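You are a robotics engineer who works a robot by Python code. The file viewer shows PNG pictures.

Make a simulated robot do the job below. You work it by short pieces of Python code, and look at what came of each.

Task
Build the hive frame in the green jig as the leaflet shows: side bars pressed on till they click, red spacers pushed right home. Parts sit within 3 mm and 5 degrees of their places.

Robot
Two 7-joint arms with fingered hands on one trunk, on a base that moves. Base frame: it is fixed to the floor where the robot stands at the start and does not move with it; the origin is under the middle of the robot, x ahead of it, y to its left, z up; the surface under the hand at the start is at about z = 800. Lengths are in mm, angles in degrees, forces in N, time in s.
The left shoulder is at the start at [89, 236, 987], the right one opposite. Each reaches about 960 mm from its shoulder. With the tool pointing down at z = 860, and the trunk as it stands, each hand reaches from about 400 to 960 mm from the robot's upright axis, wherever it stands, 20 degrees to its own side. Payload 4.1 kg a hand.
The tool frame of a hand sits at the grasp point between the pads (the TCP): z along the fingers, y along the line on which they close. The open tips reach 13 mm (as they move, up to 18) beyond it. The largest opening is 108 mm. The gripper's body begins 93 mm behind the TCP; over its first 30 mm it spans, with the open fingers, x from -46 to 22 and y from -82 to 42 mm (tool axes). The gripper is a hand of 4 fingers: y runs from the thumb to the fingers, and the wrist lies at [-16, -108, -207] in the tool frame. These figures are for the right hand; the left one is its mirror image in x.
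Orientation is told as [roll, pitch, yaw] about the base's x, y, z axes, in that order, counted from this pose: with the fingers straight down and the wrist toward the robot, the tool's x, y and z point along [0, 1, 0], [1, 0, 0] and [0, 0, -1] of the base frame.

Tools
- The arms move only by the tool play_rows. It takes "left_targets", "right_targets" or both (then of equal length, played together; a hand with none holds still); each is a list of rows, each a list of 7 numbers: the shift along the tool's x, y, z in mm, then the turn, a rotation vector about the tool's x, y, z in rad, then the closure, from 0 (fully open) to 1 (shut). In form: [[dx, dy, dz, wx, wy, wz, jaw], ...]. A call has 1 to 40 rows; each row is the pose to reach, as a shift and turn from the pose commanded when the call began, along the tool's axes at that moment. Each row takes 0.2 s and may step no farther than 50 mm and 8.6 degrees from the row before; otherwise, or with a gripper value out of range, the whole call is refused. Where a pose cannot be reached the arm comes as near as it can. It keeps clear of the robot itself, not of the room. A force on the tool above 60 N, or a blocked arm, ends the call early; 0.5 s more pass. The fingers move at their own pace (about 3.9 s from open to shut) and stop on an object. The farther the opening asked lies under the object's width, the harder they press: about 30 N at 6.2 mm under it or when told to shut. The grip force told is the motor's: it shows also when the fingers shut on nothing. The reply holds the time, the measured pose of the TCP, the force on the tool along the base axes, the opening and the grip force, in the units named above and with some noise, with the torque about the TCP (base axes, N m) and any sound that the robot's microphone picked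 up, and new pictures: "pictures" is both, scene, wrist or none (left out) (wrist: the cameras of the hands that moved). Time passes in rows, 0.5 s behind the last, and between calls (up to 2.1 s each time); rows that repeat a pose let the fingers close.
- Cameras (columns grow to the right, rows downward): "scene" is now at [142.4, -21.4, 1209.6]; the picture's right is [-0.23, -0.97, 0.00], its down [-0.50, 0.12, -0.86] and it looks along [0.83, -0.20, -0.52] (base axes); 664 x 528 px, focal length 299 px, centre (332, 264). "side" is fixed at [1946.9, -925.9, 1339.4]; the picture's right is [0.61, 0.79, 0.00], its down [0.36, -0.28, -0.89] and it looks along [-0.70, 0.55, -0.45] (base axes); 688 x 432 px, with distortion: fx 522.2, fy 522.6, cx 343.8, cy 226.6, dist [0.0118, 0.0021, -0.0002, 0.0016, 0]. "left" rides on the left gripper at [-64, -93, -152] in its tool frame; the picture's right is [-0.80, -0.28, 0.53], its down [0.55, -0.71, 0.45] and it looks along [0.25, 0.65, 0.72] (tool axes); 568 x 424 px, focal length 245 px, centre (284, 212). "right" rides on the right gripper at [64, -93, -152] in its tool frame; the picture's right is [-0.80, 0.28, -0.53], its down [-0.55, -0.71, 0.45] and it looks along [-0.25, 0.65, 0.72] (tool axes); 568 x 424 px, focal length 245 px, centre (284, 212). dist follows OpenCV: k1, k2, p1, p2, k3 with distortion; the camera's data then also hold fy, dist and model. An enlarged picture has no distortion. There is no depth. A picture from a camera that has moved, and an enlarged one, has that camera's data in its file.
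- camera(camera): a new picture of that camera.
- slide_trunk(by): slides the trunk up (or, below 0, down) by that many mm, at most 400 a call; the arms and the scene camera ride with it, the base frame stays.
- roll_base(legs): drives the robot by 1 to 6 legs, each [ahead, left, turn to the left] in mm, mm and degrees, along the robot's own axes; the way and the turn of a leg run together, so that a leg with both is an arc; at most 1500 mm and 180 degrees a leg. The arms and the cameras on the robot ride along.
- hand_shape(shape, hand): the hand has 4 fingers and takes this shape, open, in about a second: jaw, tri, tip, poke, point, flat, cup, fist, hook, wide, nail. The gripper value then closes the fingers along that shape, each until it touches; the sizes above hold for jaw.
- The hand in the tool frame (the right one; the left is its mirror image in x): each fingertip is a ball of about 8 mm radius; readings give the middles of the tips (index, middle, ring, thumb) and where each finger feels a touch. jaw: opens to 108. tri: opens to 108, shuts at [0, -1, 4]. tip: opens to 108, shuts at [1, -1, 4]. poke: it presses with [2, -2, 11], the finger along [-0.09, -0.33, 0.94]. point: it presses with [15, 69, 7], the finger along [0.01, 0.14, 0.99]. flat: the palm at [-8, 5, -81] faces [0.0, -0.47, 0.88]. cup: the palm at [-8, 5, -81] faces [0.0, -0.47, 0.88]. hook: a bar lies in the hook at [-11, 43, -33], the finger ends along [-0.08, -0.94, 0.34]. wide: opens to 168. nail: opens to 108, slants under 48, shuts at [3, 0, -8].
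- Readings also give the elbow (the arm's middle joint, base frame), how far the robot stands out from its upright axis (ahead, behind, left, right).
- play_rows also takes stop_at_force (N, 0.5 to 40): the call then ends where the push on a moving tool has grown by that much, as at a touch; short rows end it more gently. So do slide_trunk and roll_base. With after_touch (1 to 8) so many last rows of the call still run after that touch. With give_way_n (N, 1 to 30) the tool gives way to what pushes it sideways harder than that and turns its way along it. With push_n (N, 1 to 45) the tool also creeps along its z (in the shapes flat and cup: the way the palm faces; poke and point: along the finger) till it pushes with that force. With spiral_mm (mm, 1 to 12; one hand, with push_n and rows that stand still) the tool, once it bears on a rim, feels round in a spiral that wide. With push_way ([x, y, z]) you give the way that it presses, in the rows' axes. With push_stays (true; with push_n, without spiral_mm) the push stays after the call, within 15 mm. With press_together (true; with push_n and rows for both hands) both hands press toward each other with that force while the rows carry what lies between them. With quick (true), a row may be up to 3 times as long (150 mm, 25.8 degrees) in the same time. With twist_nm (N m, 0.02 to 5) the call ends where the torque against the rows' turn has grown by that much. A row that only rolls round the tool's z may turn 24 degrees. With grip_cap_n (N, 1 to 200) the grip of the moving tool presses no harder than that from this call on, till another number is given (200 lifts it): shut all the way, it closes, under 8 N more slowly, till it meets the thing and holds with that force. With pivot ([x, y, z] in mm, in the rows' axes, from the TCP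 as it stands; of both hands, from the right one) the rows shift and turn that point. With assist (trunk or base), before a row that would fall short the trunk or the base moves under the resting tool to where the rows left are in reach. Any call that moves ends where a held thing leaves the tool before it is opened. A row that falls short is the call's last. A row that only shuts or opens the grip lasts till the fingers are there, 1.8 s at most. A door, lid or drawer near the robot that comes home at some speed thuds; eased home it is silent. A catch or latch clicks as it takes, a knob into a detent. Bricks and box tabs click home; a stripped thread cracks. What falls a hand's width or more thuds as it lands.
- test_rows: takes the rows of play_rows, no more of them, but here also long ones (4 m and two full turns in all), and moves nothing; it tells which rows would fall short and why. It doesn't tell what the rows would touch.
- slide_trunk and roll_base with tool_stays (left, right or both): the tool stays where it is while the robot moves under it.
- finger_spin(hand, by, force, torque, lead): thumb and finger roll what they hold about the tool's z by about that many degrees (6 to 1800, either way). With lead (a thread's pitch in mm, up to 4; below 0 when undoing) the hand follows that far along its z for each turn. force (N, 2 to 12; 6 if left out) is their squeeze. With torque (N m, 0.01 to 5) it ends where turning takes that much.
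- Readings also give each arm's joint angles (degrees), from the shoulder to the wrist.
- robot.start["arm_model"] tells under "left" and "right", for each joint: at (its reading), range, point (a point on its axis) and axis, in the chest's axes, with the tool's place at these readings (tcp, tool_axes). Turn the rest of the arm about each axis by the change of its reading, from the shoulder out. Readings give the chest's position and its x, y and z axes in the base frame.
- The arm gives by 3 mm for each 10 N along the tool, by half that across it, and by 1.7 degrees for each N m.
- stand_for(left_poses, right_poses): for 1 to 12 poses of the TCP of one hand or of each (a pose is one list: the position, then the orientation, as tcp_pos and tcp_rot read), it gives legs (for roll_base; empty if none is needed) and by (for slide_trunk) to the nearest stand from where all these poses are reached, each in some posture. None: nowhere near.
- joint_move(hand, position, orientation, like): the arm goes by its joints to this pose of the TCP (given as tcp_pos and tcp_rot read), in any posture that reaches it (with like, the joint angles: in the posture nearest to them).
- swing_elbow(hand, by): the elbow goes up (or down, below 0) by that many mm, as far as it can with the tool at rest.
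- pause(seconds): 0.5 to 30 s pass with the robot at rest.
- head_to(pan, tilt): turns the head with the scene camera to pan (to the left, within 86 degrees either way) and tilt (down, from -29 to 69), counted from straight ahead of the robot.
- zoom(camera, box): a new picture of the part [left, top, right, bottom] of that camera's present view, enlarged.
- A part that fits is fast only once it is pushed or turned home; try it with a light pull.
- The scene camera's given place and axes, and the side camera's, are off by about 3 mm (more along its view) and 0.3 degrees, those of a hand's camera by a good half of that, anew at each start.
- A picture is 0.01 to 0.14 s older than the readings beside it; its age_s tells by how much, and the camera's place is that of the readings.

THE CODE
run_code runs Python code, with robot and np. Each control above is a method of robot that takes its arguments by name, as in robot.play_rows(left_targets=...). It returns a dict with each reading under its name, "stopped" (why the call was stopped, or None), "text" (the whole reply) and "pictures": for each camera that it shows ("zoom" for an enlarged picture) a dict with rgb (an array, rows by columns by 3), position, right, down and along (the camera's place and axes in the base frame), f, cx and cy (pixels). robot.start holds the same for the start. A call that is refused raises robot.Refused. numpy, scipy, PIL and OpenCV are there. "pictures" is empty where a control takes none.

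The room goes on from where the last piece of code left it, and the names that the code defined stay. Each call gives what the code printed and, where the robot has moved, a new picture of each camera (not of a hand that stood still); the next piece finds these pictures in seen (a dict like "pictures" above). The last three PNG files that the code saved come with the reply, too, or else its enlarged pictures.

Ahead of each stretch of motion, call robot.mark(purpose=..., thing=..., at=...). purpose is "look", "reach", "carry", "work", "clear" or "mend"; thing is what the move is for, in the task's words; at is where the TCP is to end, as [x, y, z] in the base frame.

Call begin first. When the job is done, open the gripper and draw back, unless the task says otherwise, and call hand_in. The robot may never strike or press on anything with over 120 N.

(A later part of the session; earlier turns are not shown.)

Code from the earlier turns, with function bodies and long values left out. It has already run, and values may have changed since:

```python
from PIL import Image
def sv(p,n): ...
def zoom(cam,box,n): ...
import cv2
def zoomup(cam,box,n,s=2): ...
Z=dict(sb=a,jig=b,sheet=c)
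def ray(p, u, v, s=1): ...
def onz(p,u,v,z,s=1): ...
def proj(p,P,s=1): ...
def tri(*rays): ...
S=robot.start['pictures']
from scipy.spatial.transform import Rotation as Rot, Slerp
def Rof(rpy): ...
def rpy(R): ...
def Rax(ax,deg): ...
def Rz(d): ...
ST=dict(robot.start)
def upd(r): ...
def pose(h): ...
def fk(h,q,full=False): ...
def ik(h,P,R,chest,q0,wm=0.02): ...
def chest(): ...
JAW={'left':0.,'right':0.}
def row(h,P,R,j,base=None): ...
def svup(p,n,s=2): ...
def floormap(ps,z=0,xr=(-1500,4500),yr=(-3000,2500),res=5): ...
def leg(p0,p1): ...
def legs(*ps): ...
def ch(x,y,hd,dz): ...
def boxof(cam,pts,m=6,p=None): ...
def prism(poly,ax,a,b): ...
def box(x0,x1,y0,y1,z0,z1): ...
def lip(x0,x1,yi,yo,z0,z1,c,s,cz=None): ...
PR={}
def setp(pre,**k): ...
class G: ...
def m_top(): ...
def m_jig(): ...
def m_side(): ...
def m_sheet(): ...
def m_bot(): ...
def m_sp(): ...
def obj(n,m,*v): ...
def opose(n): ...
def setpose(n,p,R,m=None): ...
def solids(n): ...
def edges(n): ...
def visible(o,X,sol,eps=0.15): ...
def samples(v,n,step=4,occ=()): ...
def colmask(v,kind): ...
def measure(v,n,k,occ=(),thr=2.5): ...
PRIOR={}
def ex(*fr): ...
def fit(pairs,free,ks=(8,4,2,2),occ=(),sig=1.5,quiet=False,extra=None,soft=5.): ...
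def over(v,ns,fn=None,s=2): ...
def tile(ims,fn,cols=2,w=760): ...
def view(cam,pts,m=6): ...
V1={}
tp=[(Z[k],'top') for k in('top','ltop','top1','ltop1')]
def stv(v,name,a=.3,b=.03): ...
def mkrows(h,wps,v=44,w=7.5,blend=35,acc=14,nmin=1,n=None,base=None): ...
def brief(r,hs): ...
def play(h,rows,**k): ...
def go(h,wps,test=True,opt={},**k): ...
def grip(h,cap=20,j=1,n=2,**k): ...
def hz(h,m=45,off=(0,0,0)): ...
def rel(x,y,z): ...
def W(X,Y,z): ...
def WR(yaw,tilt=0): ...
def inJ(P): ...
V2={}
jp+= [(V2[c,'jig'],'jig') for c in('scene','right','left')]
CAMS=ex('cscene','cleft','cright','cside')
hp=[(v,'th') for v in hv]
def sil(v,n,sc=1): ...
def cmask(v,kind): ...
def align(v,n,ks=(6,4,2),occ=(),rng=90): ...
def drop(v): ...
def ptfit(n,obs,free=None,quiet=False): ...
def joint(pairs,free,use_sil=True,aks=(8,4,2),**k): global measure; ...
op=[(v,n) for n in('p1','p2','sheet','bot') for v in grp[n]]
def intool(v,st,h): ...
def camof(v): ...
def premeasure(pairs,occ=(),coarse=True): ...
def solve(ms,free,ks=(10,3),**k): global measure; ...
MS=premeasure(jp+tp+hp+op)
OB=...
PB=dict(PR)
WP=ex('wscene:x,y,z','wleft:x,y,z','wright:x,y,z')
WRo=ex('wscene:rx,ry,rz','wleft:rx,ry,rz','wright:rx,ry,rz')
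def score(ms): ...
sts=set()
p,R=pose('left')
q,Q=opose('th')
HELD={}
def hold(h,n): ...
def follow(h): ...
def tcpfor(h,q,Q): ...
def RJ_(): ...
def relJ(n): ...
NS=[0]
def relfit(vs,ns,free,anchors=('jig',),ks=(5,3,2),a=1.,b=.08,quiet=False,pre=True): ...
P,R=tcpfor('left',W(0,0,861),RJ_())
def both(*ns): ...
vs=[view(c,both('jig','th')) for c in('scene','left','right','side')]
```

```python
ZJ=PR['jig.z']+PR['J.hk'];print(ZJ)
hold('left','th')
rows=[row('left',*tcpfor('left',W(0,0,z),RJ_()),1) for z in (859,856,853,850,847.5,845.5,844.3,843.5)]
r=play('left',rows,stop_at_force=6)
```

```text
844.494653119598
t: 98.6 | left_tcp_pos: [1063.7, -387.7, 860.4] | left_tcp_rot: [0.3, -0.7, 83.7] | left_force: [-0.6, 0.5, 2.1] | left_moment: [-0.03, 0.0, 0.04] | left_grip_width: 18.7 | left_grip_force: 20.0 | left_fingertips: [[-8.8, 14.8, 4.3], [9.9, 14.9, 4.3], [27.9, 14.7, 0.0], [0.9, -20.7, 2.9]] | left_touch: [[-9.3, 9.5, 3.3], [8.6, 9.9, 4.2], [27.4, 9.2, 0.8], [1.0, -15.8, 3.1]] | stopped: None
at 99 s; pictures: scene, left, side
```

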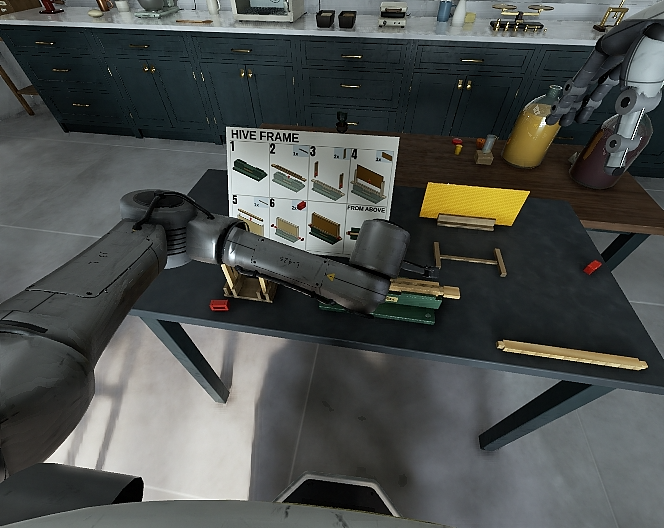

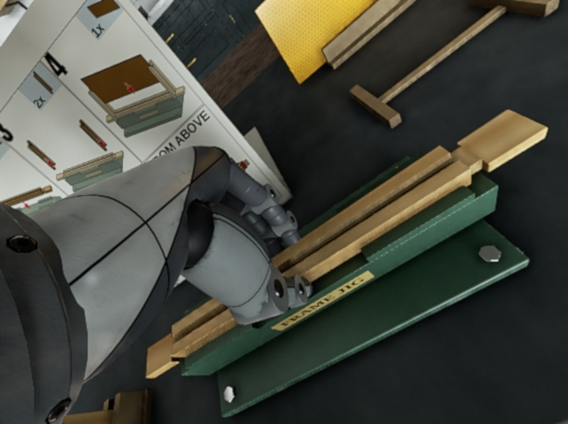

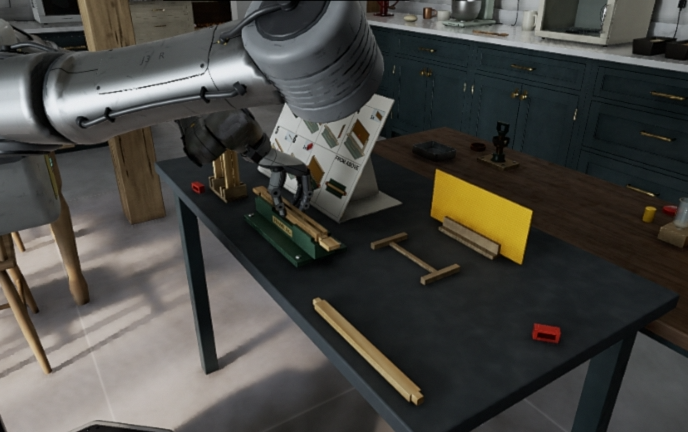

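```python
follow('left');print(relJ('th'))
vs=[view(c,both('jig','th')) for c in('scene','left','right','side')]
relfit(vs,['th'],ex('th'))
tile([over(v,['th','jig']) for v in vs],'z1.png',w=840)
```

```text
[  0.24  -1.23 845.28  -0.11   0.26  -0.08]
scene/th:491:0.25 scene/jig:440:0.25 left/th:997:0.50 left/jig:665:0.25 right/th:756:0.50 right/jig:479:0.25 side/th:741:0.25 side/jig:557:0.50
s2left [ 1.27  0.11 -0.7   0.09 -0.08 -0.05]
s2right [ 0.33  0.93 -0.35 -0.07  0.02 -0.  ]
s2scene [-0.05 -0.18 -0.34 -0.01  0.01  0.04]
s2side [-0.02 -0.03  0.04  0.   -0.   -0.  ]
th in jig frame [  0.95  -0.73 845.06  -0.63   0.03  -0.1 ]
at 99 s; pictures: z1.png
```

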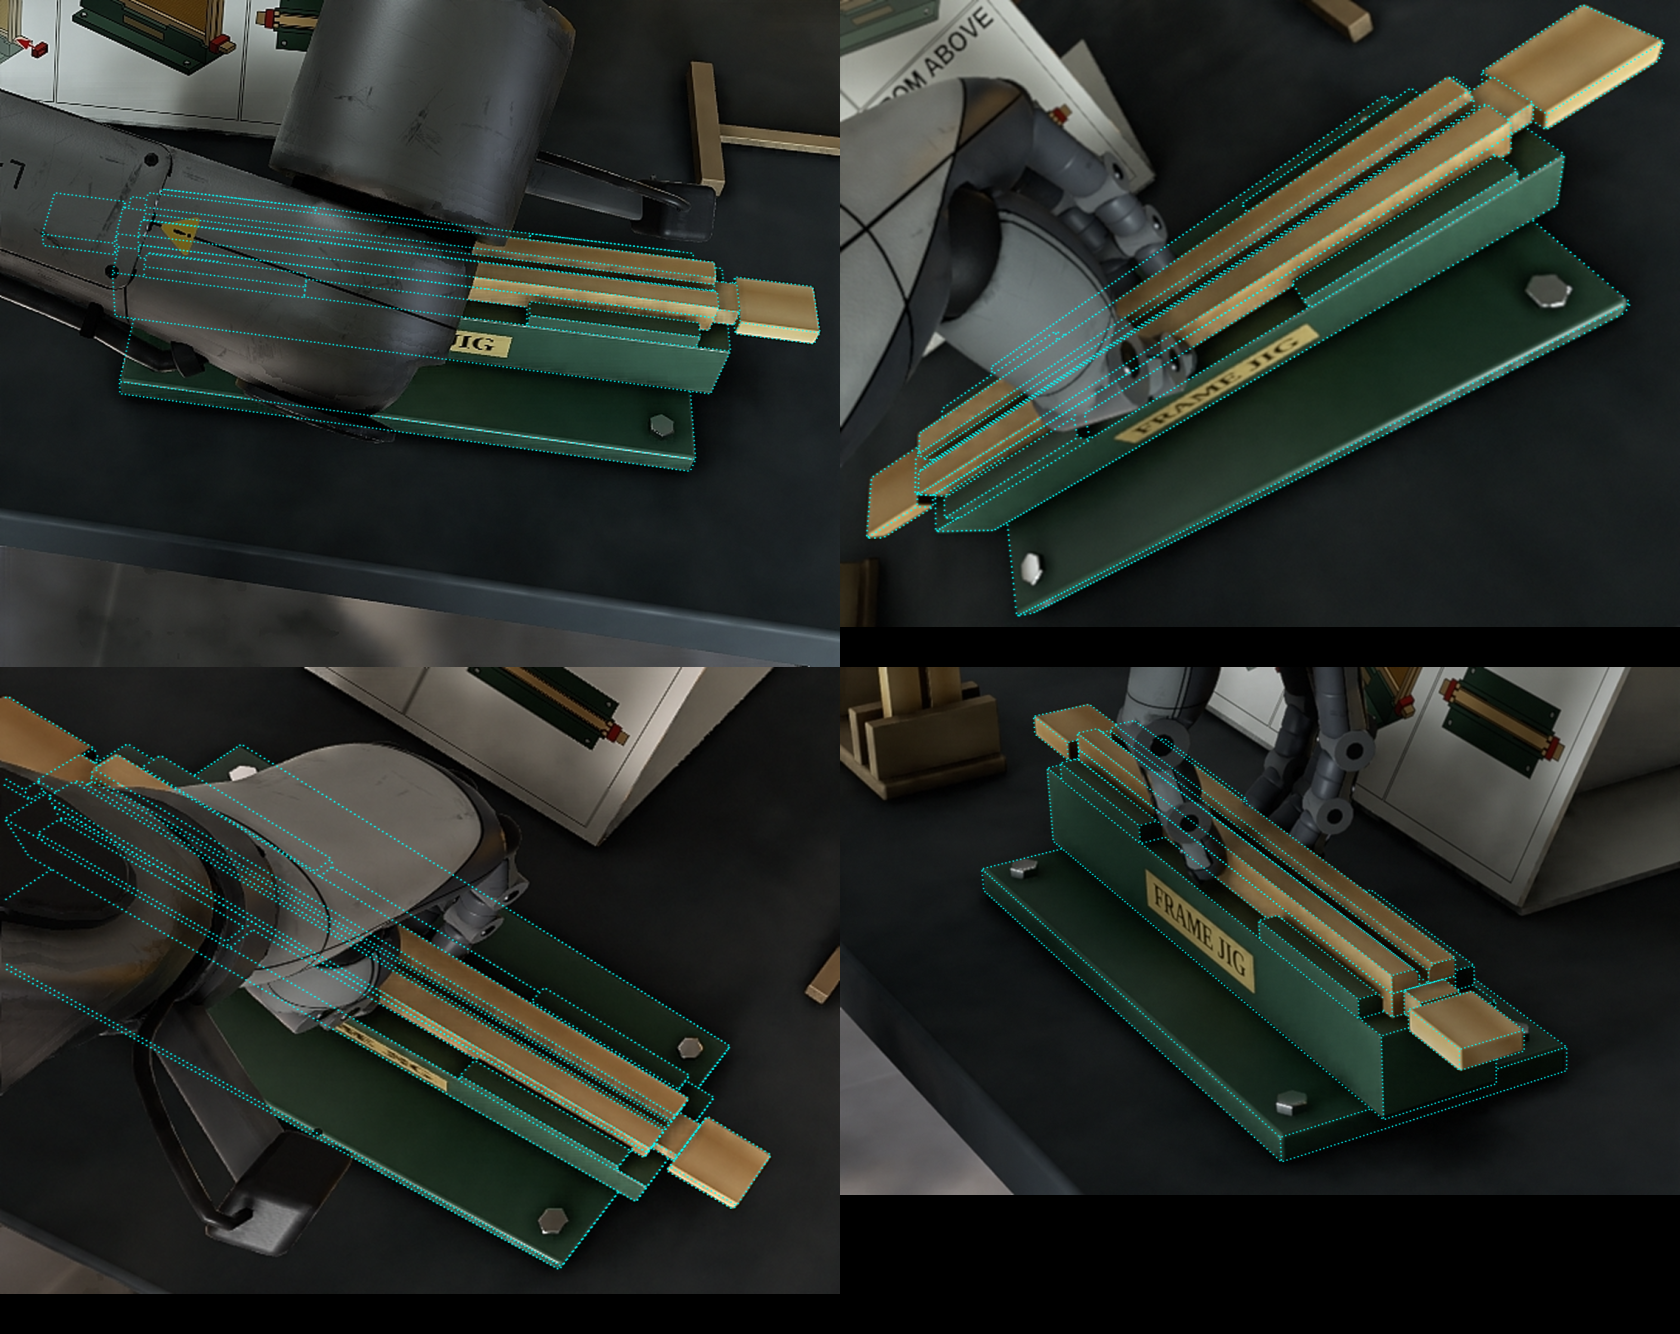

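```python
setp('S',t=10,w=34,H=134,z1=122,f=12,c=2.5,g=4,tw=3,cg=2)
S_=G('S');vS=V2['scene','sB']
def cn(a,b): return lambda:(a*S_.t/2,b*S_.w/2,S_.H)
for n in('sA','sB'): setp(n,rx=0,ry=0,rz=-3)
ptfit('sA',[(vS,cn(-1,-1),(44,187),1.5),(vS,cn(1,-1),(95,191),1.5),(vS,cn(-1,1),(119,59),1.5),(vS,cn(1,1),(167,63),1.5),(Z['sb'],cn(-1,-1),(531,114),2),(Z['sb'],cn(1,-1),(547,122),2),(Z['sb'],cn(1,1),(676,99),2)],ex('sA:x,y,z,rz','S:t,w'))
ptfit('sB',[(vS,cn(-1,-1),(468,236),1.5),(vS,cn(1,-1),(522,240),1.5),(vS,cn(-1,1),(530,108),1.5),(vS,cn(1,1),(581,112),1.5),(Z['sb'],cn(-1,-1),(651,198),2),(Z['sb'],cn(1,-1),(668,208),2),(Z['sb'],cn(1,1),(801,182),2)],ex('sB:x,y,z,rz','S:t,w'))
setp('K',d=80,g=12,t=8,w=56,h=34,hb=6,L=112,W=58)
def m_rack():
    p=G('K');return [box(-p.L/2,p.L/2,-p.W/2,p.W/2,0,p.hb)]+[box(a*p.d/2+b*p.g/2,a*p.d/2+b*(p.g/2+p.t),-p.w/2,p.w/2,p.hb,p.h) for a in(1,-1) for b in(1,-1)]
obj('rack',m_rack,(PR['sA.x']+PR['sB.x'])/2,(PR['sA.y']+PR['sB.y'])/2,800,0,0,-4.9)
rv=[vS,Z['sb'],V2['scene','sA'],V2['left','sA'],V2['left','sB'],V1['scene','rack'],V1['left','rack']]
fit([(v,'rack') for v in rv],ex('K','rack:x,y,rz'),ks=(14,10,6,3,2),occ=('sA','sB'))
sp=[(v,n) for n in('sA','sB') for v in rv]
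fit(sp,ex('sA','sB','S:t,w,z1,g,tw,f,c,cg'),ks=(8,5,3,2),occ=('sA','sB','rack'))
tile([over(v,['sA','sB','rack']) for v in [rv[0],rv[1],rv[3],rv[5]]],'z1.png',w=840);print(relJ('sA'),relJ('sB'))
```

```text
sA {'sA.x': 721.43, 'sA.y': -390.75, 'sA.z': 810.27, 'sA.rz': -4.26, 'S.t': 9.53, 'S.w': 34.05} res [ 0.4 -0.4 -0.1  0.7 -0.4 -0.6  0.   0.3  0.5 -0.6 -0.4  0.1 -0.1  0.5]
sB {'sB.x': 801.16, 'sB.y': -397.37, 'sB.z': 810.1, 'sB.rz': -5.01, 'S.t': 9.87, 'S.w': 33.4} res [ 0.4 -0.3 -0.1  1.4 -0.4 -0.9 -0.1  0.5  0.9 -1.   0.1 -0.6 -0.2  0.7]
scene/rack:590:0.31 side/rack:365:0.54 scene/rack:450:0.44 left/rack:380:0.27 left/rack:535:0.43 scene/rack:563:0.55 left/rack:459:0.31
K.d=79.96(0.03), K.g=11.96(0.04), K.t=7.91(0.03), K.w=59.23(0.06), K.h=33.16(0.04), K.hb=8.05(0.05), K.L=114.81(0.12), K.W=58.26(0.06), rack.x=761.15(0.02), rack.y=-393.45(0.02), rack.rz=-4.86(0.03)
scene/sA:518:0.27 side/sA:297:0.46 scene/sA:520:0.28 left/sA:593:0.48 left/sA:131:0.33 scene/sA:429:1.27 left/sA:60:0.28 scene/sB:474:0.23 side/sB:388:0.70 scene/sB:475:0.40 left/sB:73:0.58 left/sB:579:0.46 scene/sB:400:0.90 left/sB:370:0.34
sA.x=721.29(0.07), sA.y=-390.22(0.08), sA.z=809.90(0.06), sA.rx=0.15(0.04), sA.ry=0.00(0.04), sA.rz=-4.90(0.08), sB.x=800.86(0.06), sB.y=-396.73(0.11), sB.z=809.65(0.05), sB.rx=0.24(0.05), sB.ry=0.06(0.04), sB.rz=-4.97(0.07), S.t=9.86(0.02), S.w=33.85(0.04), S.z1=123.09(0.05), S.g=4.23(0.04), S.tw=3.95(0.08), S.f=13.08(0.07), S.c=1.67(0.05), S.cg=2.15(0.05)
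[-339.94  -30.14  809.9     0.15    0.      0.04] [-260.11  -29.78  809.65    0.24    0.06   -0.03]
at 99 s; pictures: z1.png
```

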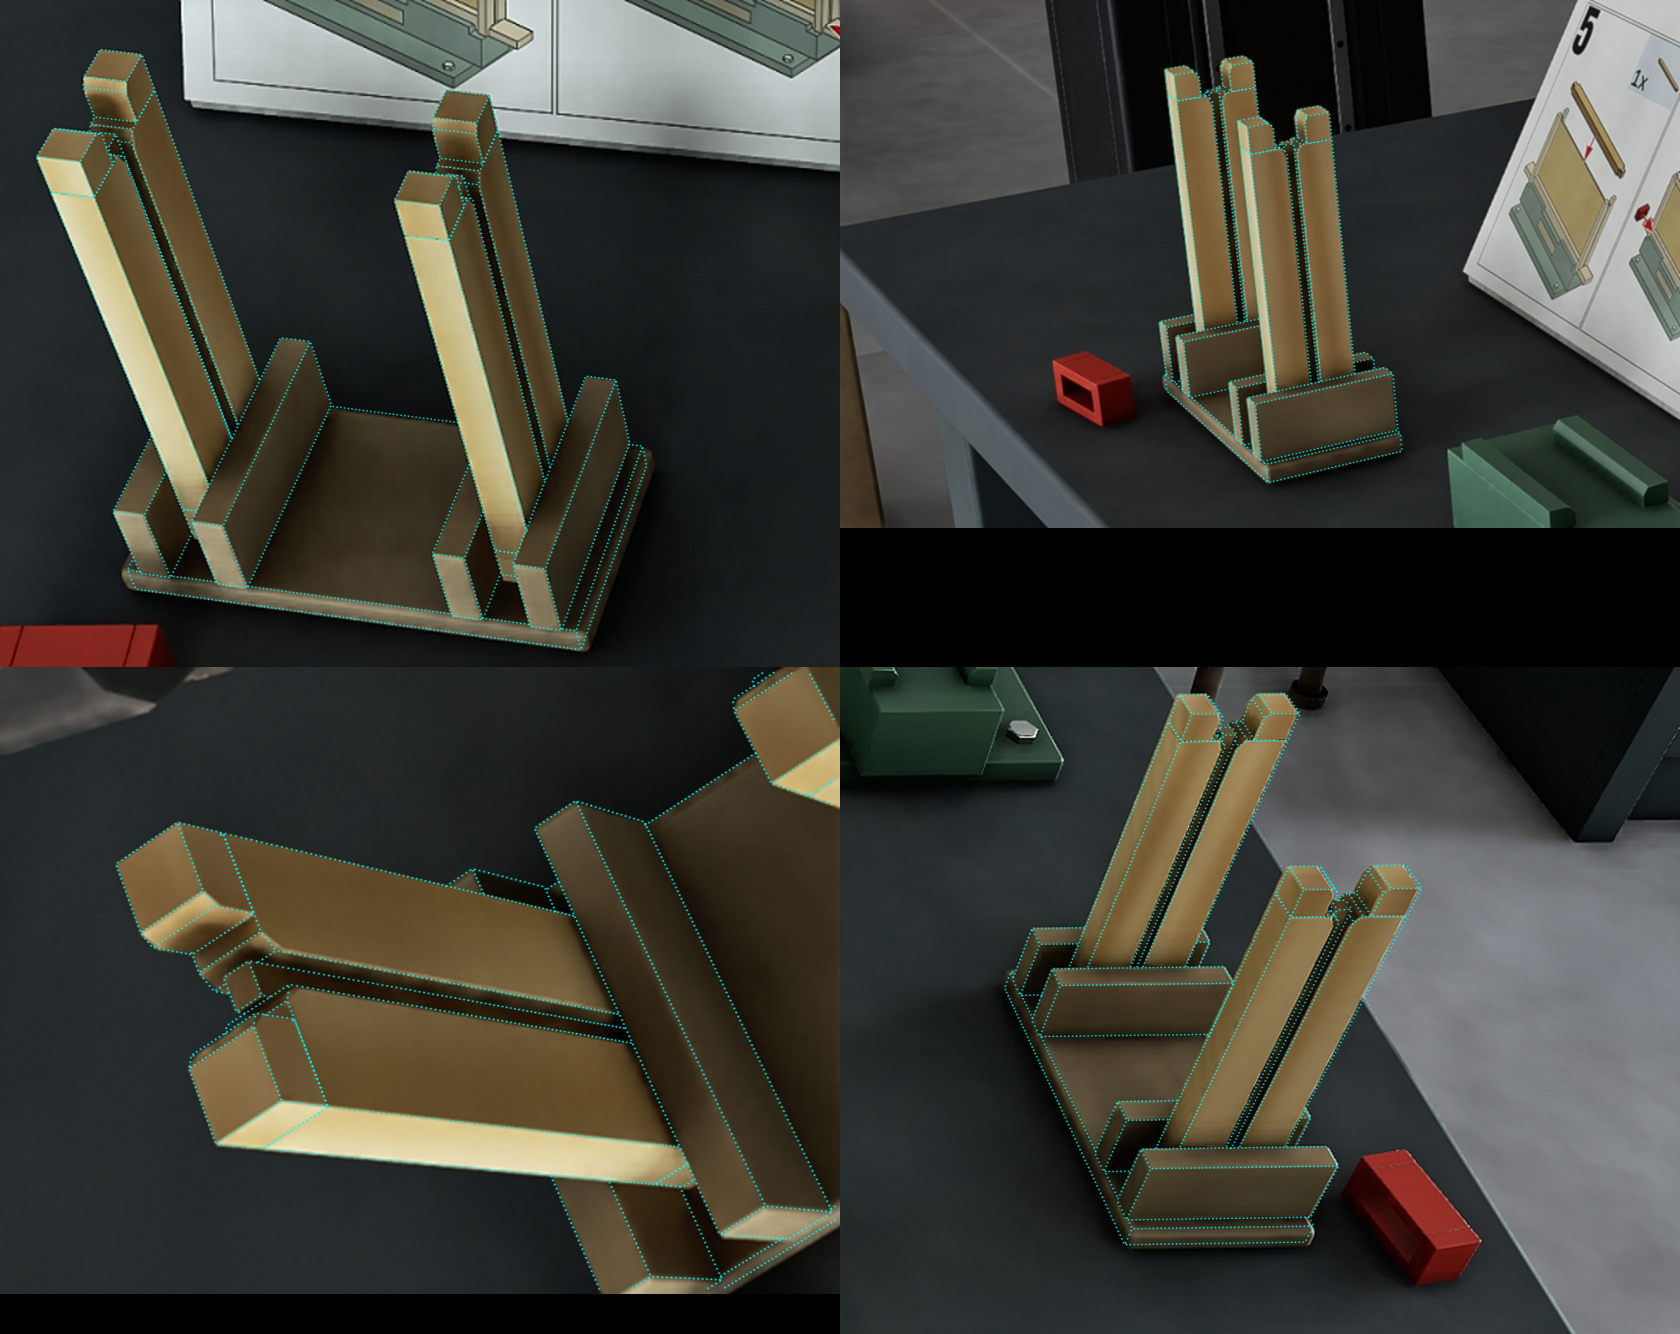

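```python
for n in('sA','sB'): PR[n+'.z']-=1.5
setp('S',H=135.5,z1=124.6,t=10,w=34)
robot.mark(purpose='clear',thing='top bar',at=list(W(0,0,900)))
r=play('left',[[0,0,0,0,0,0,.64]])
robot.mark(purpose='reach',thing='side bar',at=list(W(-260,-30,918)))
r=go('left',[(W(0,2,915),WR(-3),.64),(W(-150,-15,995),WR(-60),.66),(W(-259,-30.5,995),WR(-90),.68),(W(-259,-30.5,955),WR(-90),.68)],blend=30)
print(inJ(pose('left')[0]),ST['left_joint angles'])
```

```text
t: 99.9 | left_tcp_pos: [1064.6, -388.2, 859.3] | left_tcp_rot: [0.3, -0.7, 83.7] | left_force: [0.7, 0.7, -0.5] | left_mean force: [-0.1, 0.36, 1.22] | left_moment: [0.01, -0.01, -0.02] | left_grip_width: 39.1 | left_grip_force: 0.0 | left_fingertips: [[-8.6, 27.3, 4.1], [9.6, 26.9, 3.3], [28.4, 27.4, 0.0], [1.8, -28.4, 2.7]] | stopped: None
t: 103.8 | left_tcp_pos: [799.6, -396.1, 953.2] | left_tcp_rot: [-0.2, -0.3, -4.8] | left_force: [-0.5, -0.3, -0.6] | left_moment: [-0.01, 0.04, -0.01] | left_grip_width: 35.3 | left_grip_force: 0.1 | left_fingertips: [[-8.8, 25.2, 4.0], [9.6, 25.7, 3.8], [27.7, 26.1, 0.2], [1.2, -25.4, 2.5]] | stopped: None
[-261.42  -29.25  953.2 ] [71.8, 74.6, -69.5, 116.9, 118.1, -55.3, -44.8]
at 104 s; pictures: scene, left, side
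```

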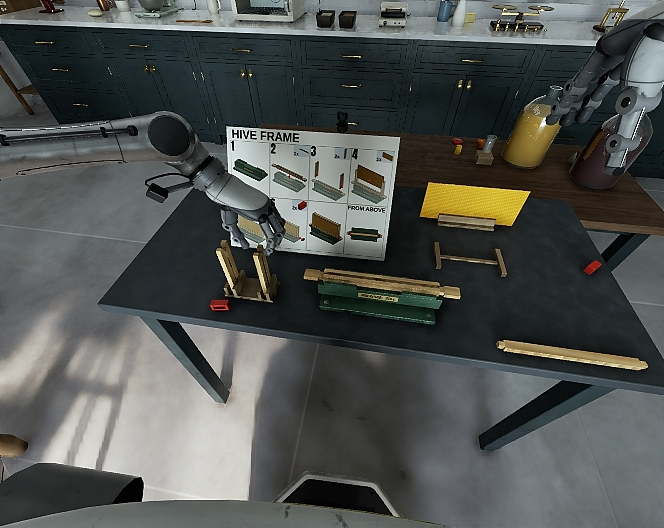

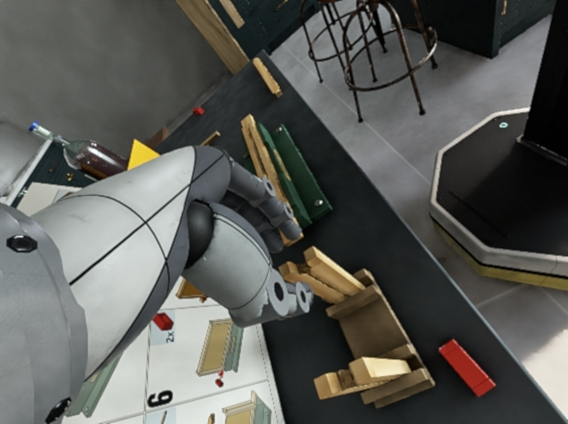

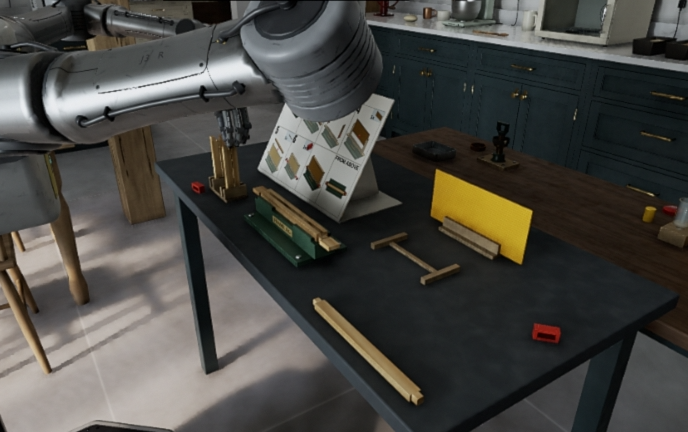

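```python
vs=[view(c,both('jig','th')) for c in('scene','left','right','side')]
relfit(vs,['th'],ex('th'))
tile([over(v,['th','jig']) for v in vs],'z1.png',w=840)
def tips(v,h,im,s=2):
    p,R=pose(h);c=camof(v)
    for t in ST[h+'_fingertips']:
        X=p+R@np.array(t);u=proj(c,X,s);rad=8*c['f']*s/((X-c['position'])@c['along']);cv2.circle(im,tuple(u.round().astype(int)),int(rad),(255,0,255),1,cv2.LINE_AA)
    return im
v2=[view(c,hz('left',50,(0,0,25))) for c in('scene','left','side')]
tile([tips(v,'left',over(v,['sA','sB','rack'])) for v in v2],'z2.png',cols=3,w=600)
```

```text
scene/th:1129:0.25 scene/jig:875:0.25 left/th:589:0.75 left/jig:475:0.50 right/th:1293:0.50 right/jig:782:0.25 side/th:908:0.25 side/jig:566:0.50
s3left [ 1.17  1.34 -0.48 -0.09 -0.01  0.02]
s3right [-0.35  0.66  0.57 -0.    0.05 -0.  ]
s3scene [-0.02 -0.05 -0.24 -0.02  0.   -0.01]
s3side [-0.04  0.    0.05 -0.   -0.    0.  ]
th in jig frame [  0.81  -0.68 844.91  -0.89   0.04  -0.1 ]
at 104 s; pictures: z1.png, z2.png
```

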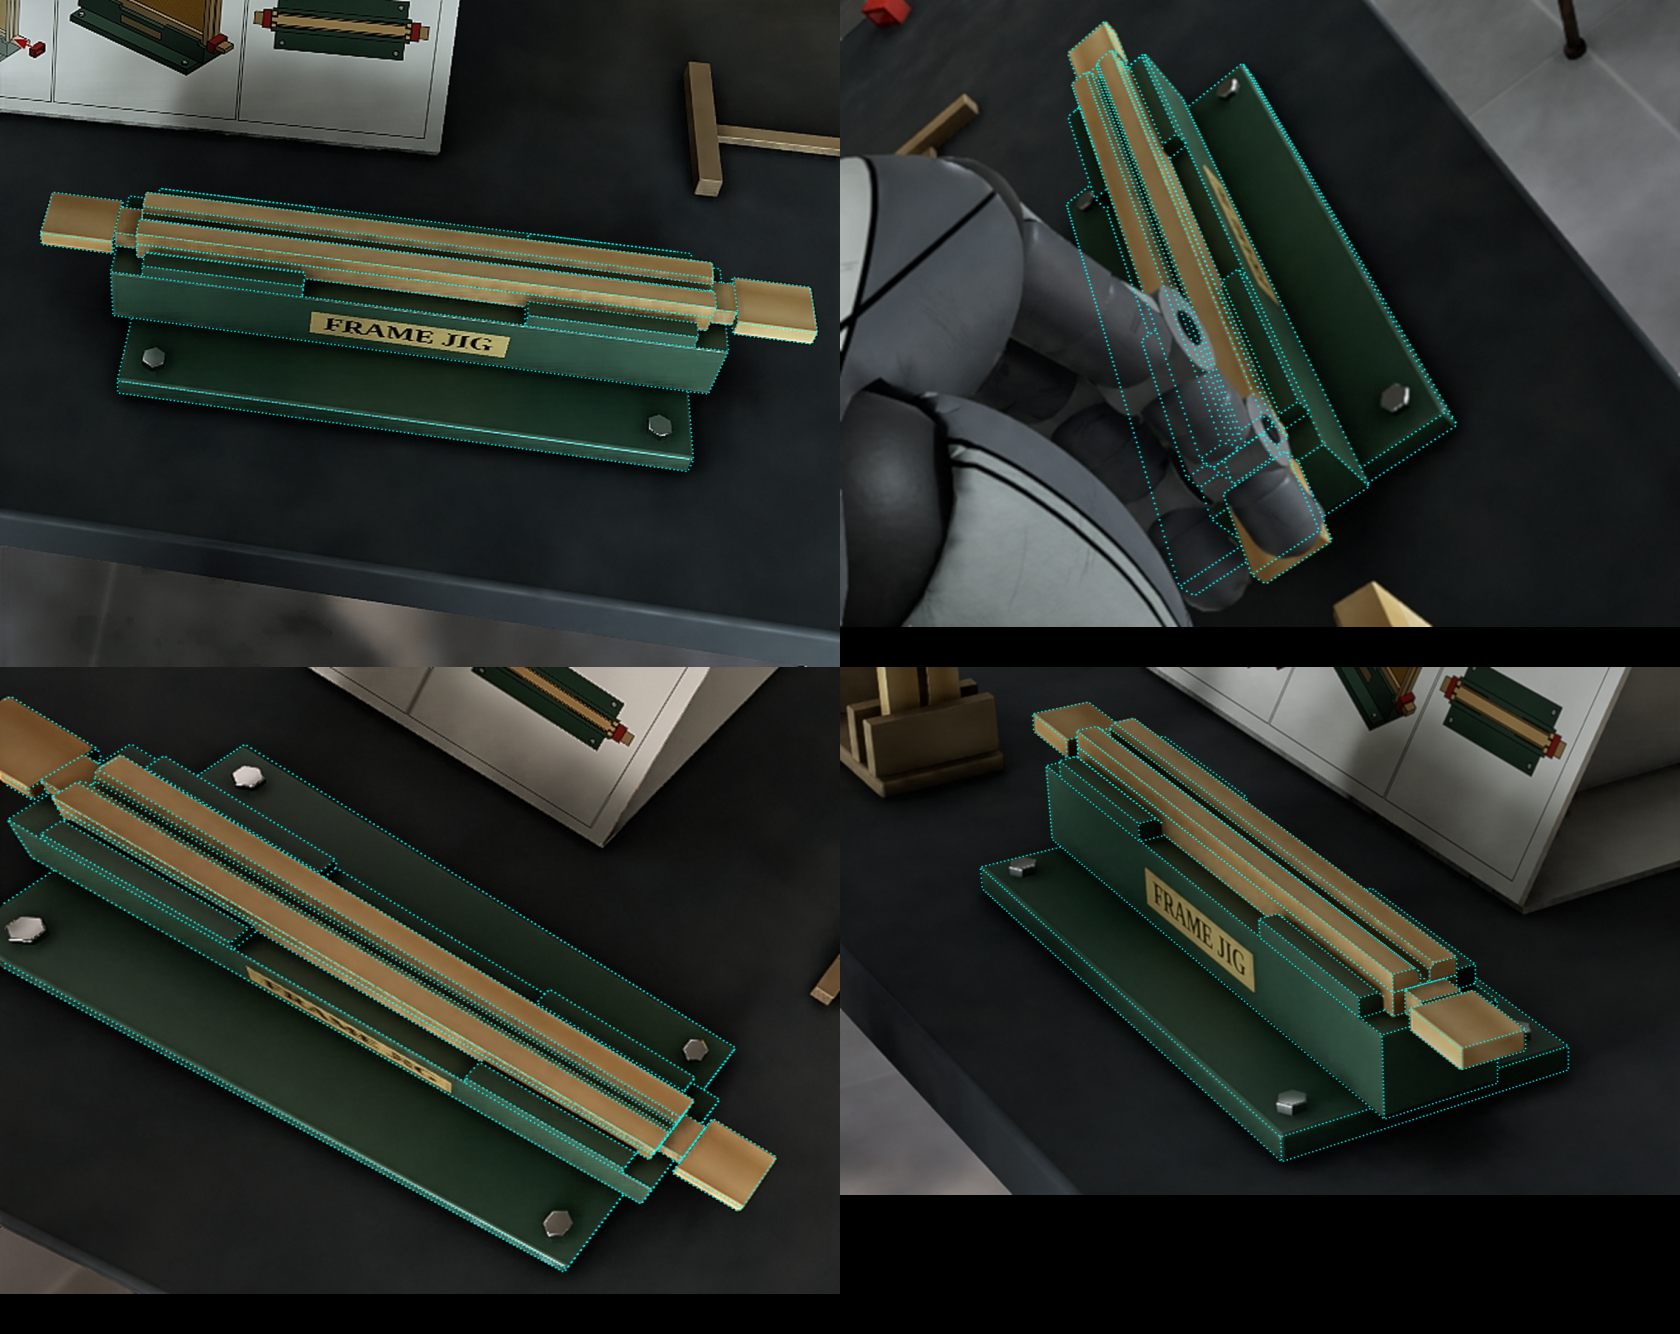

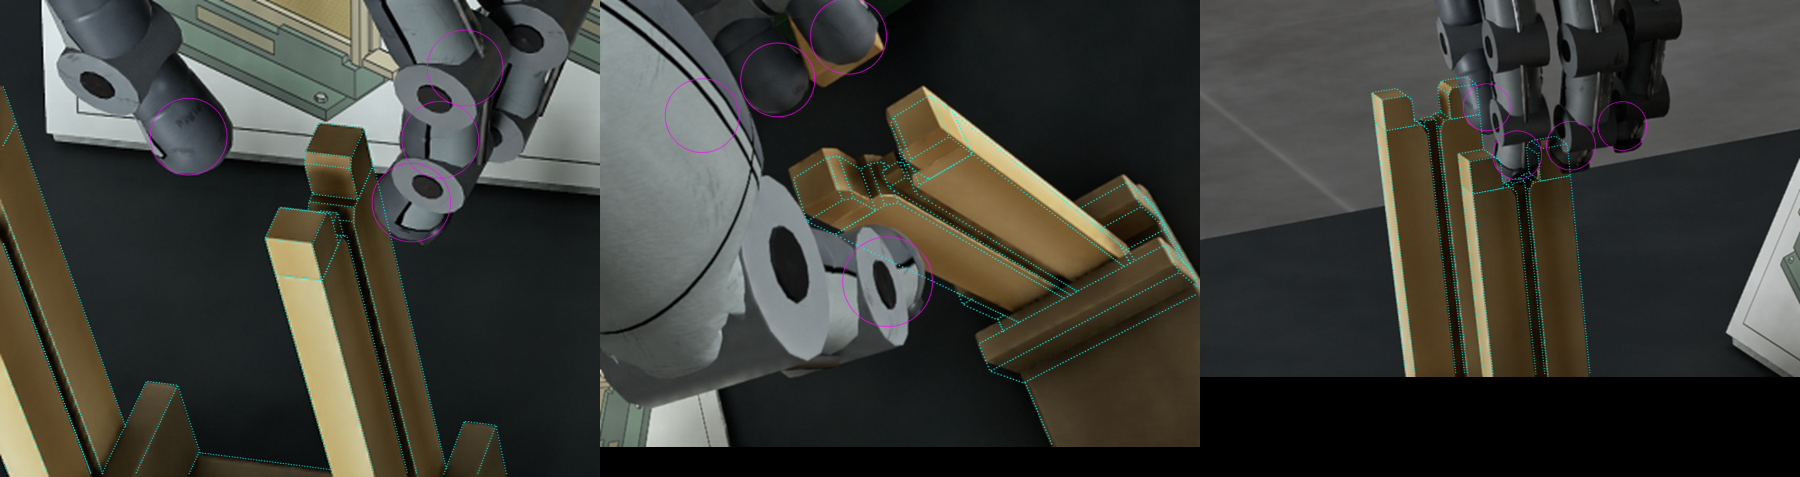

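```python
setp('th',rx=0,ry=0)
r=go('left',[(W(-259,-30.5,918),WR(-90),.76)],acc=7,v=14);print(inJ(pose('left')[0]))
r=grip('left',30)
```

```text
t: 105.8 | left_tcp_pos: [804.2, -398.1, 917.9] | left_tcp_rot: [0.3, -0.1, -5.2] | left_force: [0.4, -0.6, 0.4] | left_moment: [0.0, 0.01, 0.03] | left_grip_width: 24.2 | left_grip_force: 0.1 | left_fingertips: [[-9.1, 21.1, 4.4], [9.3, 20.6, 3.4], [28.0, 21.0, 0.2], [1.1, -21.2, 4.1]] | stopped: None
[-256.66  -30.85  917.9 ]
t: 107.7 | left_tcp_pos: [803.7, -397.7, 917.8] | left_tcp_rot: [0.2, -0.2, -5.0] | left_force: [-2.7, 1.0, 0.1] | left_mean force: [-0.11, -0.01, 0.11] | left_moment: [0.07, -0.02, 0.34] | left_grip_width: 2.2 | left_grip_force: 30.3 | left_fingertips: [[-15.6, 8.7, 3.6], [9.4, 11.2, 3.9], [27.9, 6.0, 0.1], [-1.1, -8.3, 3.0]] | left_touch: [[-16.4, 5.5, 4.1], [8.9, 6.1, 3.7], -, [0.2, -5.1, 3.1]] | stopped: None
at 108 s; pictures: scene, left, side
```

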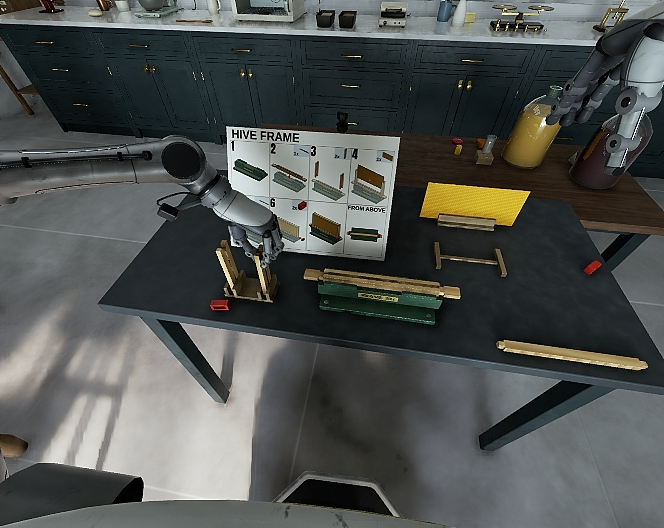

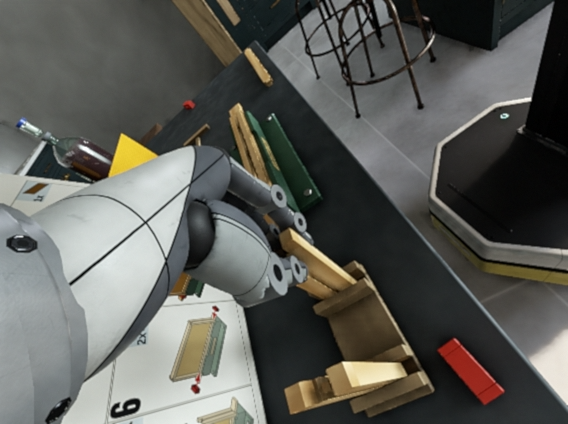

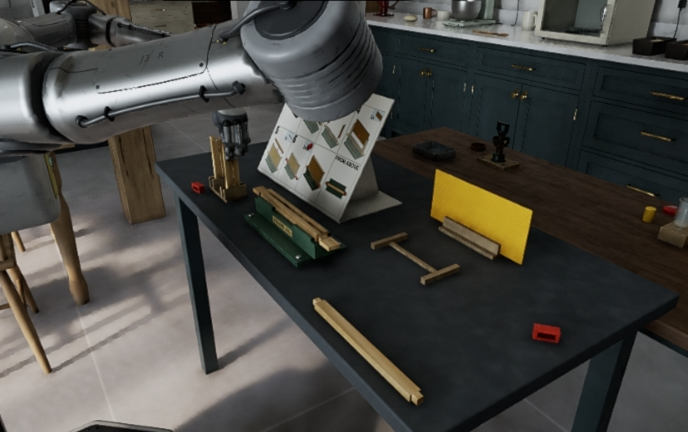

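```python
vs=[view(c,both('sB')) for c in('scene','left','side')]
relfit(vs,['sB'],ex('sB'),anchors=('rack','sA'))
tile([tips(v,'left',over(v,['sA','sB','rack'])) for v in vs],'z2.png',cols=3,w=600)
print(hold('left','sB'))
```

```text
scene/sB:408:0.25 scene/rack:642:0.25 scene/sA:513:0.50 left/sB:548:0.50 left/rack:255:0.50 side/sB:352:0.50 side/rack:459:0.50 side/sA:312:0.50
s4left [ 0.06  0.35 -0.43  0.02 -0.18  0.01]
s4scene [ 0.39  0.62 -0.37  0.04 -0.01  0.05]
s4side [ 0.08  0.04 -0.02 -0.    0.01 -0.  ]
sB in jig frame [-260.25  -30.36  808.79    0.06    1.39   -2.06]
('sB', array([ -0.25,  -3.43, 109.  ]), array([[-0.03,  1.  ,  0.  ],
       [ 1.  ,  0.03,  0.03],
       [ 0.03,  0.  , -1.  ]]))
at 108 s; pictures: z2.png
```

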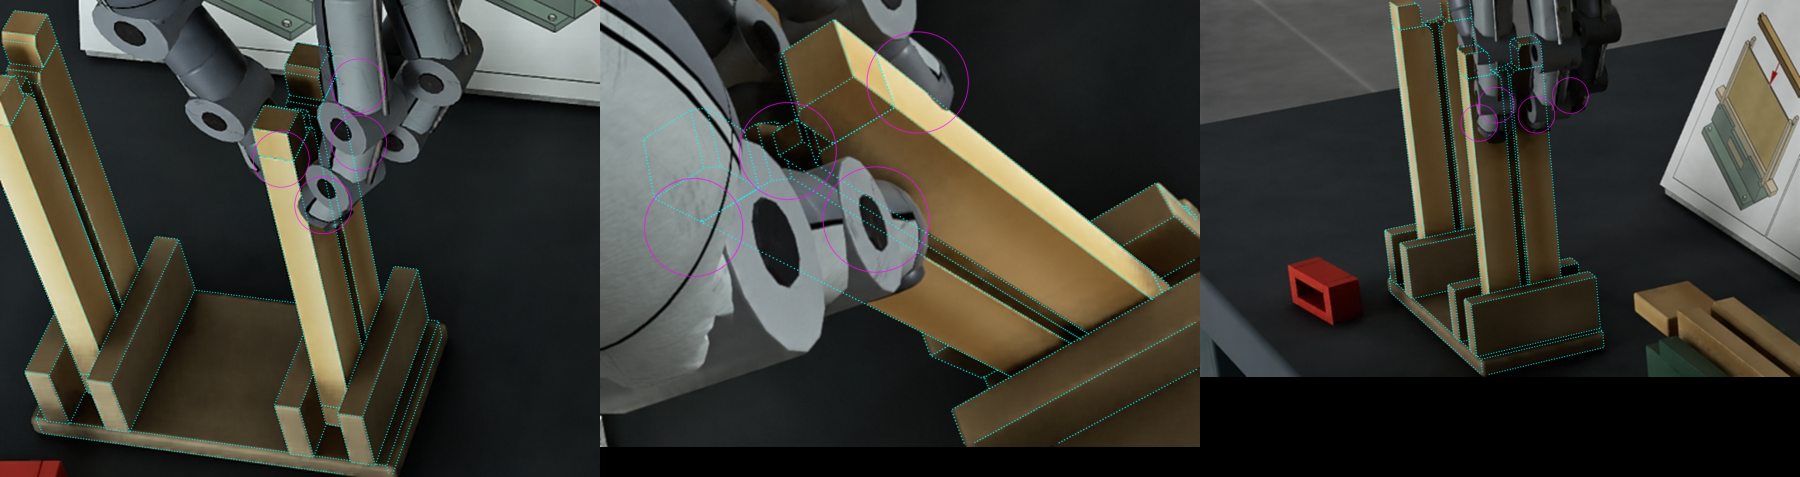

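```python
MT={'left':[],'right':[]}
def campose(v): return np.array(v['position'],float),Rot.from_matrix(np.array([v['right'],v['down'],v['along']]).T).as_matrix()
def addmt(h,v,st):
    p,R=np.array(st[h+'_tcp_pos']),Rof(st[h+'_tcp_rot']);c,C=campose(v);MT[h].append((C.T@(p-c),C.T@R))
for h in MT: addmt(h,S[h],robot.start)
def play(h,rows,**k):
    r=upd(robot.play_rows(**{h+'_targets':rows},pictures='wrist',**k));JAW[h]=rows[-1][6];brief(r,[h])
    if h in r['pictures']: addmt(h,r['pictures'][h],r)
    return r
def settled(h):
    c,C=campose(robot.camera(camera=h)['pictures'][h]);m=MT[h][-6:]
    a=np.mean([x[0] for x in m],0);A=Rot.from_matrix([x[1] for x in m]).mean().as_matrix()
    return c+C@a,C@A
def sync(h):
    p,R=settled(h);d=p-pose(h)[0];ST[h+'_tcp_pos']=list(p);ST[h+'_tcp_rot']=list(rpy(R));print('settled',h,inJ(p),rpy(R),'drift',d)
print(inJ(settled('left')[0]))
robot.mark(purpose='mend',thing='side bar',at=list(W(-259.5,-32,918)))
r=play('left',[[0,0,0,0,0,0,.8]])
r=play('left',[row('left',W(-259.5,-32,918),WR(-90),.8)])
r=grip('left',17)
print(inJ(pose('left')[0]),[m[0] for m in MT['left']])
```

```text
[-258.95  -30.91  919.03]
t: 109.2 | left_tcp_pos: [804.5, -398.4, 917.9] | left_tcp_rot: [0.2, 0.0, -5.1] | left_force: [-0.1, 0.3, -0.3] | left_mean force: [-0.35, 0.25, 0.11] | left_moment: [-0.01, -0.01, -0.01] | left_grip_width: 20.7 | left_grip_force: 0.0 | left_fingertips: [[-9.7, 19.3, 4.5], [9.1, 18.9, 4.2], [28.1, 18.6, -0.8], [0.5, -19.8, 2.8]] | stopped: None
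t: 109.7 | left_tcp_pos: [800.2, -399.2, 918.1] | left_tcp_rot: [0.2, 0.0, -5.1] | left_force: [-0.1, 0.0, -0.4] | left_moment: [-0.01, 0.01, 0.02] | left_grip_width: 20.9 | left_grip_force: 0.0 | left_fingertips: [[-8.6, 17.2, 2.9], [10.8, 17.6, 4.6], [28.1, 18.6, -0.8], [1.2, -19.0, 3.6]] | stopped: None
t: 111.4 | left_tcp_pos: [800.5, -399.2, 918.0] | left_tcp_rot: [0.2, 0.0, -5.1] | left_force: [0.7, -0.4, -0.2] | left_mean force: [0.01, -0.21, 0.09] | left_moment: [0.0, -0.05, -0.01] | left_grip_width: 5.5 | left_grip_force: 17.7 | left_fingertips: [[-7.8, 11.3, 4.3], [9.8, 10.2, 4.1], [28.1, 4.2, 0.2], [-0.8, -9.8, 2.7]] | left_touch: [[-7.5, 6.0, 3.6], [10.6, 5.3, 3.9], -, [-0.8, -5.2, 3.3]] | stopped: None
[-260.26  -32.26  918.  ] [array([  2.96,  37.12, 185.62]), array([  2.87,  36.91, 187.01]), array([  3.96,  39.91, 187.06]), array([  3.89,  39.9 , 187.14])]
at 111 s; pictures: scene, left, side
```

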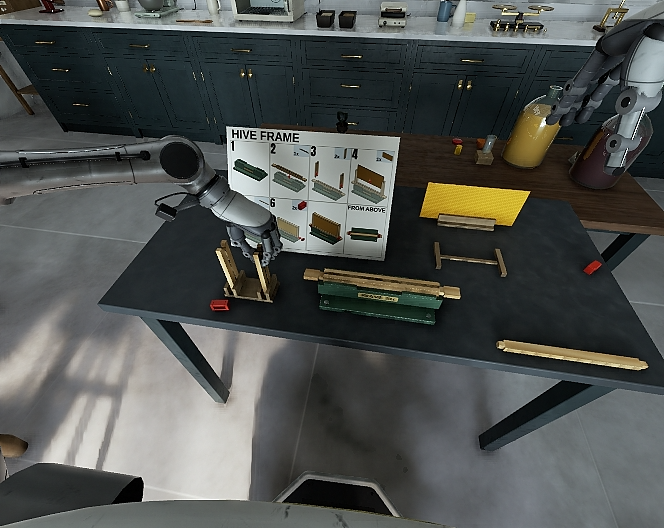

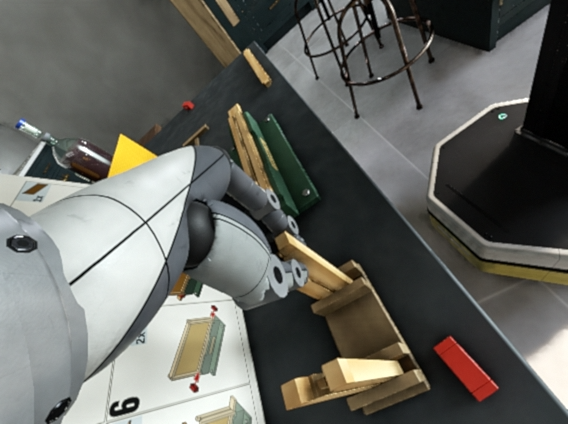

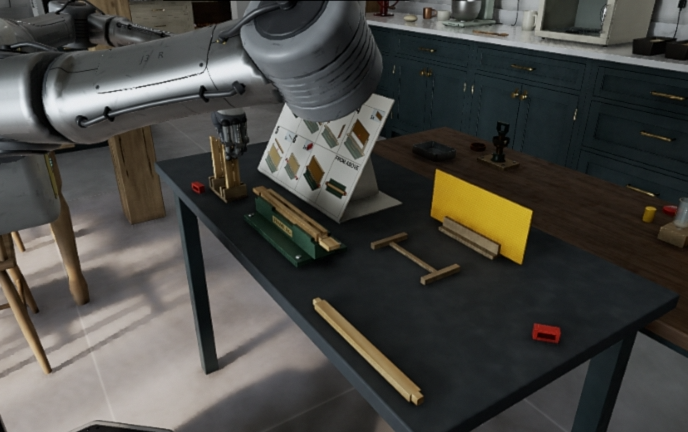

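```python
def camtcp(h,v,i=0):
    c,C=campose(v);a,A=MT[h][i];return c+C@a,C@A
vs=[view(c,both('sB')) for c in('scene','left','side')]
setp('sB',ry=0,rz=-5)
relfit(vs,['sB'],ex('sB'),anchors=('rack','sA'))
p,R=camtcp('left',vs[1]);print('cam-derived',inJ(p),rpy(R))
p,R=camtcp('left',camof(vs[1]));print('cam-derived, corrected',inJ(p),rpy(R))
p,R=camtcp('left',v2[1]);print('hover cam-derived',inJ(p),rpy(R))
print([Rot.from_matrix(MT['left'][0][1].T@m[1]).as_rotvec(degrees=True) for m in MT['left']])
tile([tips(v,'left',over(v,['sA','sB','rack'])) for v in vs],'z2.png',cols=3,w=600)
print(hold('left','sB'))
```

```text
scene/sB:429:0.25 scene/rack:655:0.25 scene/sA:498:0.25 left/sB:490:0.50 left/rack:263:0.50 side/sB:356:0.25 side/rack:462:0.50 side/sA:311:0.50
s5left [ 0.7   2.13 -0.89 -0.12 -0.09  0.01]
s5scene [ 0.11  0.56 -0.68  0.03  0.01  0.05]
s5side [ 0.06  0.01  0.   -0.    0.   -0.  ]
sB in jig frame [-259.99  -28.99  808.76    0.01   -0.21    2.22]
cam-derived [-259.03  -33.44  920.83] [ 0.11 -0.09 -5.25]
cam-derived, corrected [-260.64  -29.98  919.93] [ 0.28 -0.08 -5.34]
hover cam-derived [-259.54  -29.71  954.87] [-0.2  -0.14 -4.68]
[array([0., 0., 0.]), array([-0.03,  0.08, -0.14]), array([ 0.05,  0.05, -0.12]), array([ 0.09,  0.09, -0.15])]
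('sB', array([  2.9 ,   0.25, 109.25]), array([[ 0.04,  1.  ,  0.  ],
       [ 1.  , -0.04, -0.  ],
       [-0.  ,  0.  , -1.  ]]))
at 111 s; pictures: z2.png
```

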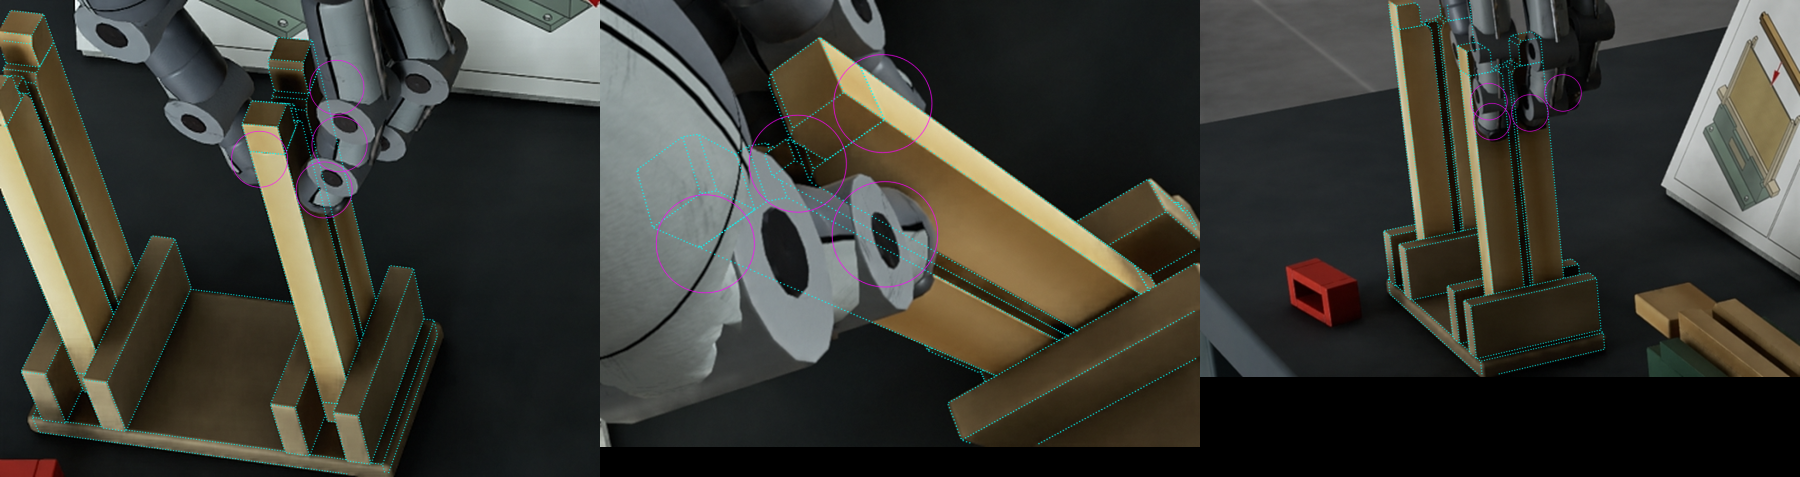

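```python
def play(h,rows,**k):
    r=upd(robot.play_rows(**{h+'_targets':rows},**k));JAW[h]=rows[-1][6];brief(r,[h]);print('   tcp in jig',inJ(pose(h)[0]));return r
def WT(X,Y,z):
    p,R=opose('th');return p+Rz(PR['th.rz'])@[X,Y,z]
def RT(): return Rz(PR['th.rz'])
XN=135.05
robot.mark(purpose='carry',thing='side bar',at=list(tcpfor('left',WT(XN,0,0),RT())[0]))
p,R=pose('left');P,R2=tcpfor('left',WT(XN,0,23),RT())
r=go('left',[(p+[0,0,85],R,1),(P+[-10,0,25],R2,1),(P,R2,1)],blend=25,acc=10);print(ST['left_joint angles'])
```

```text
t: 115.9 | left_tcp_pos: [1198.7, -403.6, 977.1] | left_tcp_rot: [-0.2, 0.5, -6.9] | left_force: [-0.3, 0.2, -0.4] | left_moment: [0.01, -0.05, 0.0] | left_grip_width: 5.4 | left_grip_force: 17.0 | left_fingertips: [[-8.4, 9.7, 4.1], [9.8, 10.2, 4.1], [28.1, 4.2, 0.2], [-0.8, -9.8, 2.7]] | left_touch: [[-8.9, 5.7, 4.5], [10.4, 5.6, 3.8], -, [-0.7, -5.5, 3.4]] | stopped: None
   tcp in jig [136.84  -2.36 977.1 ]
[91.5, 25.1, -77.8, 97.4, 97.3, -48.5, -7.1]
at 116 s; pictures: scene, left, side
```

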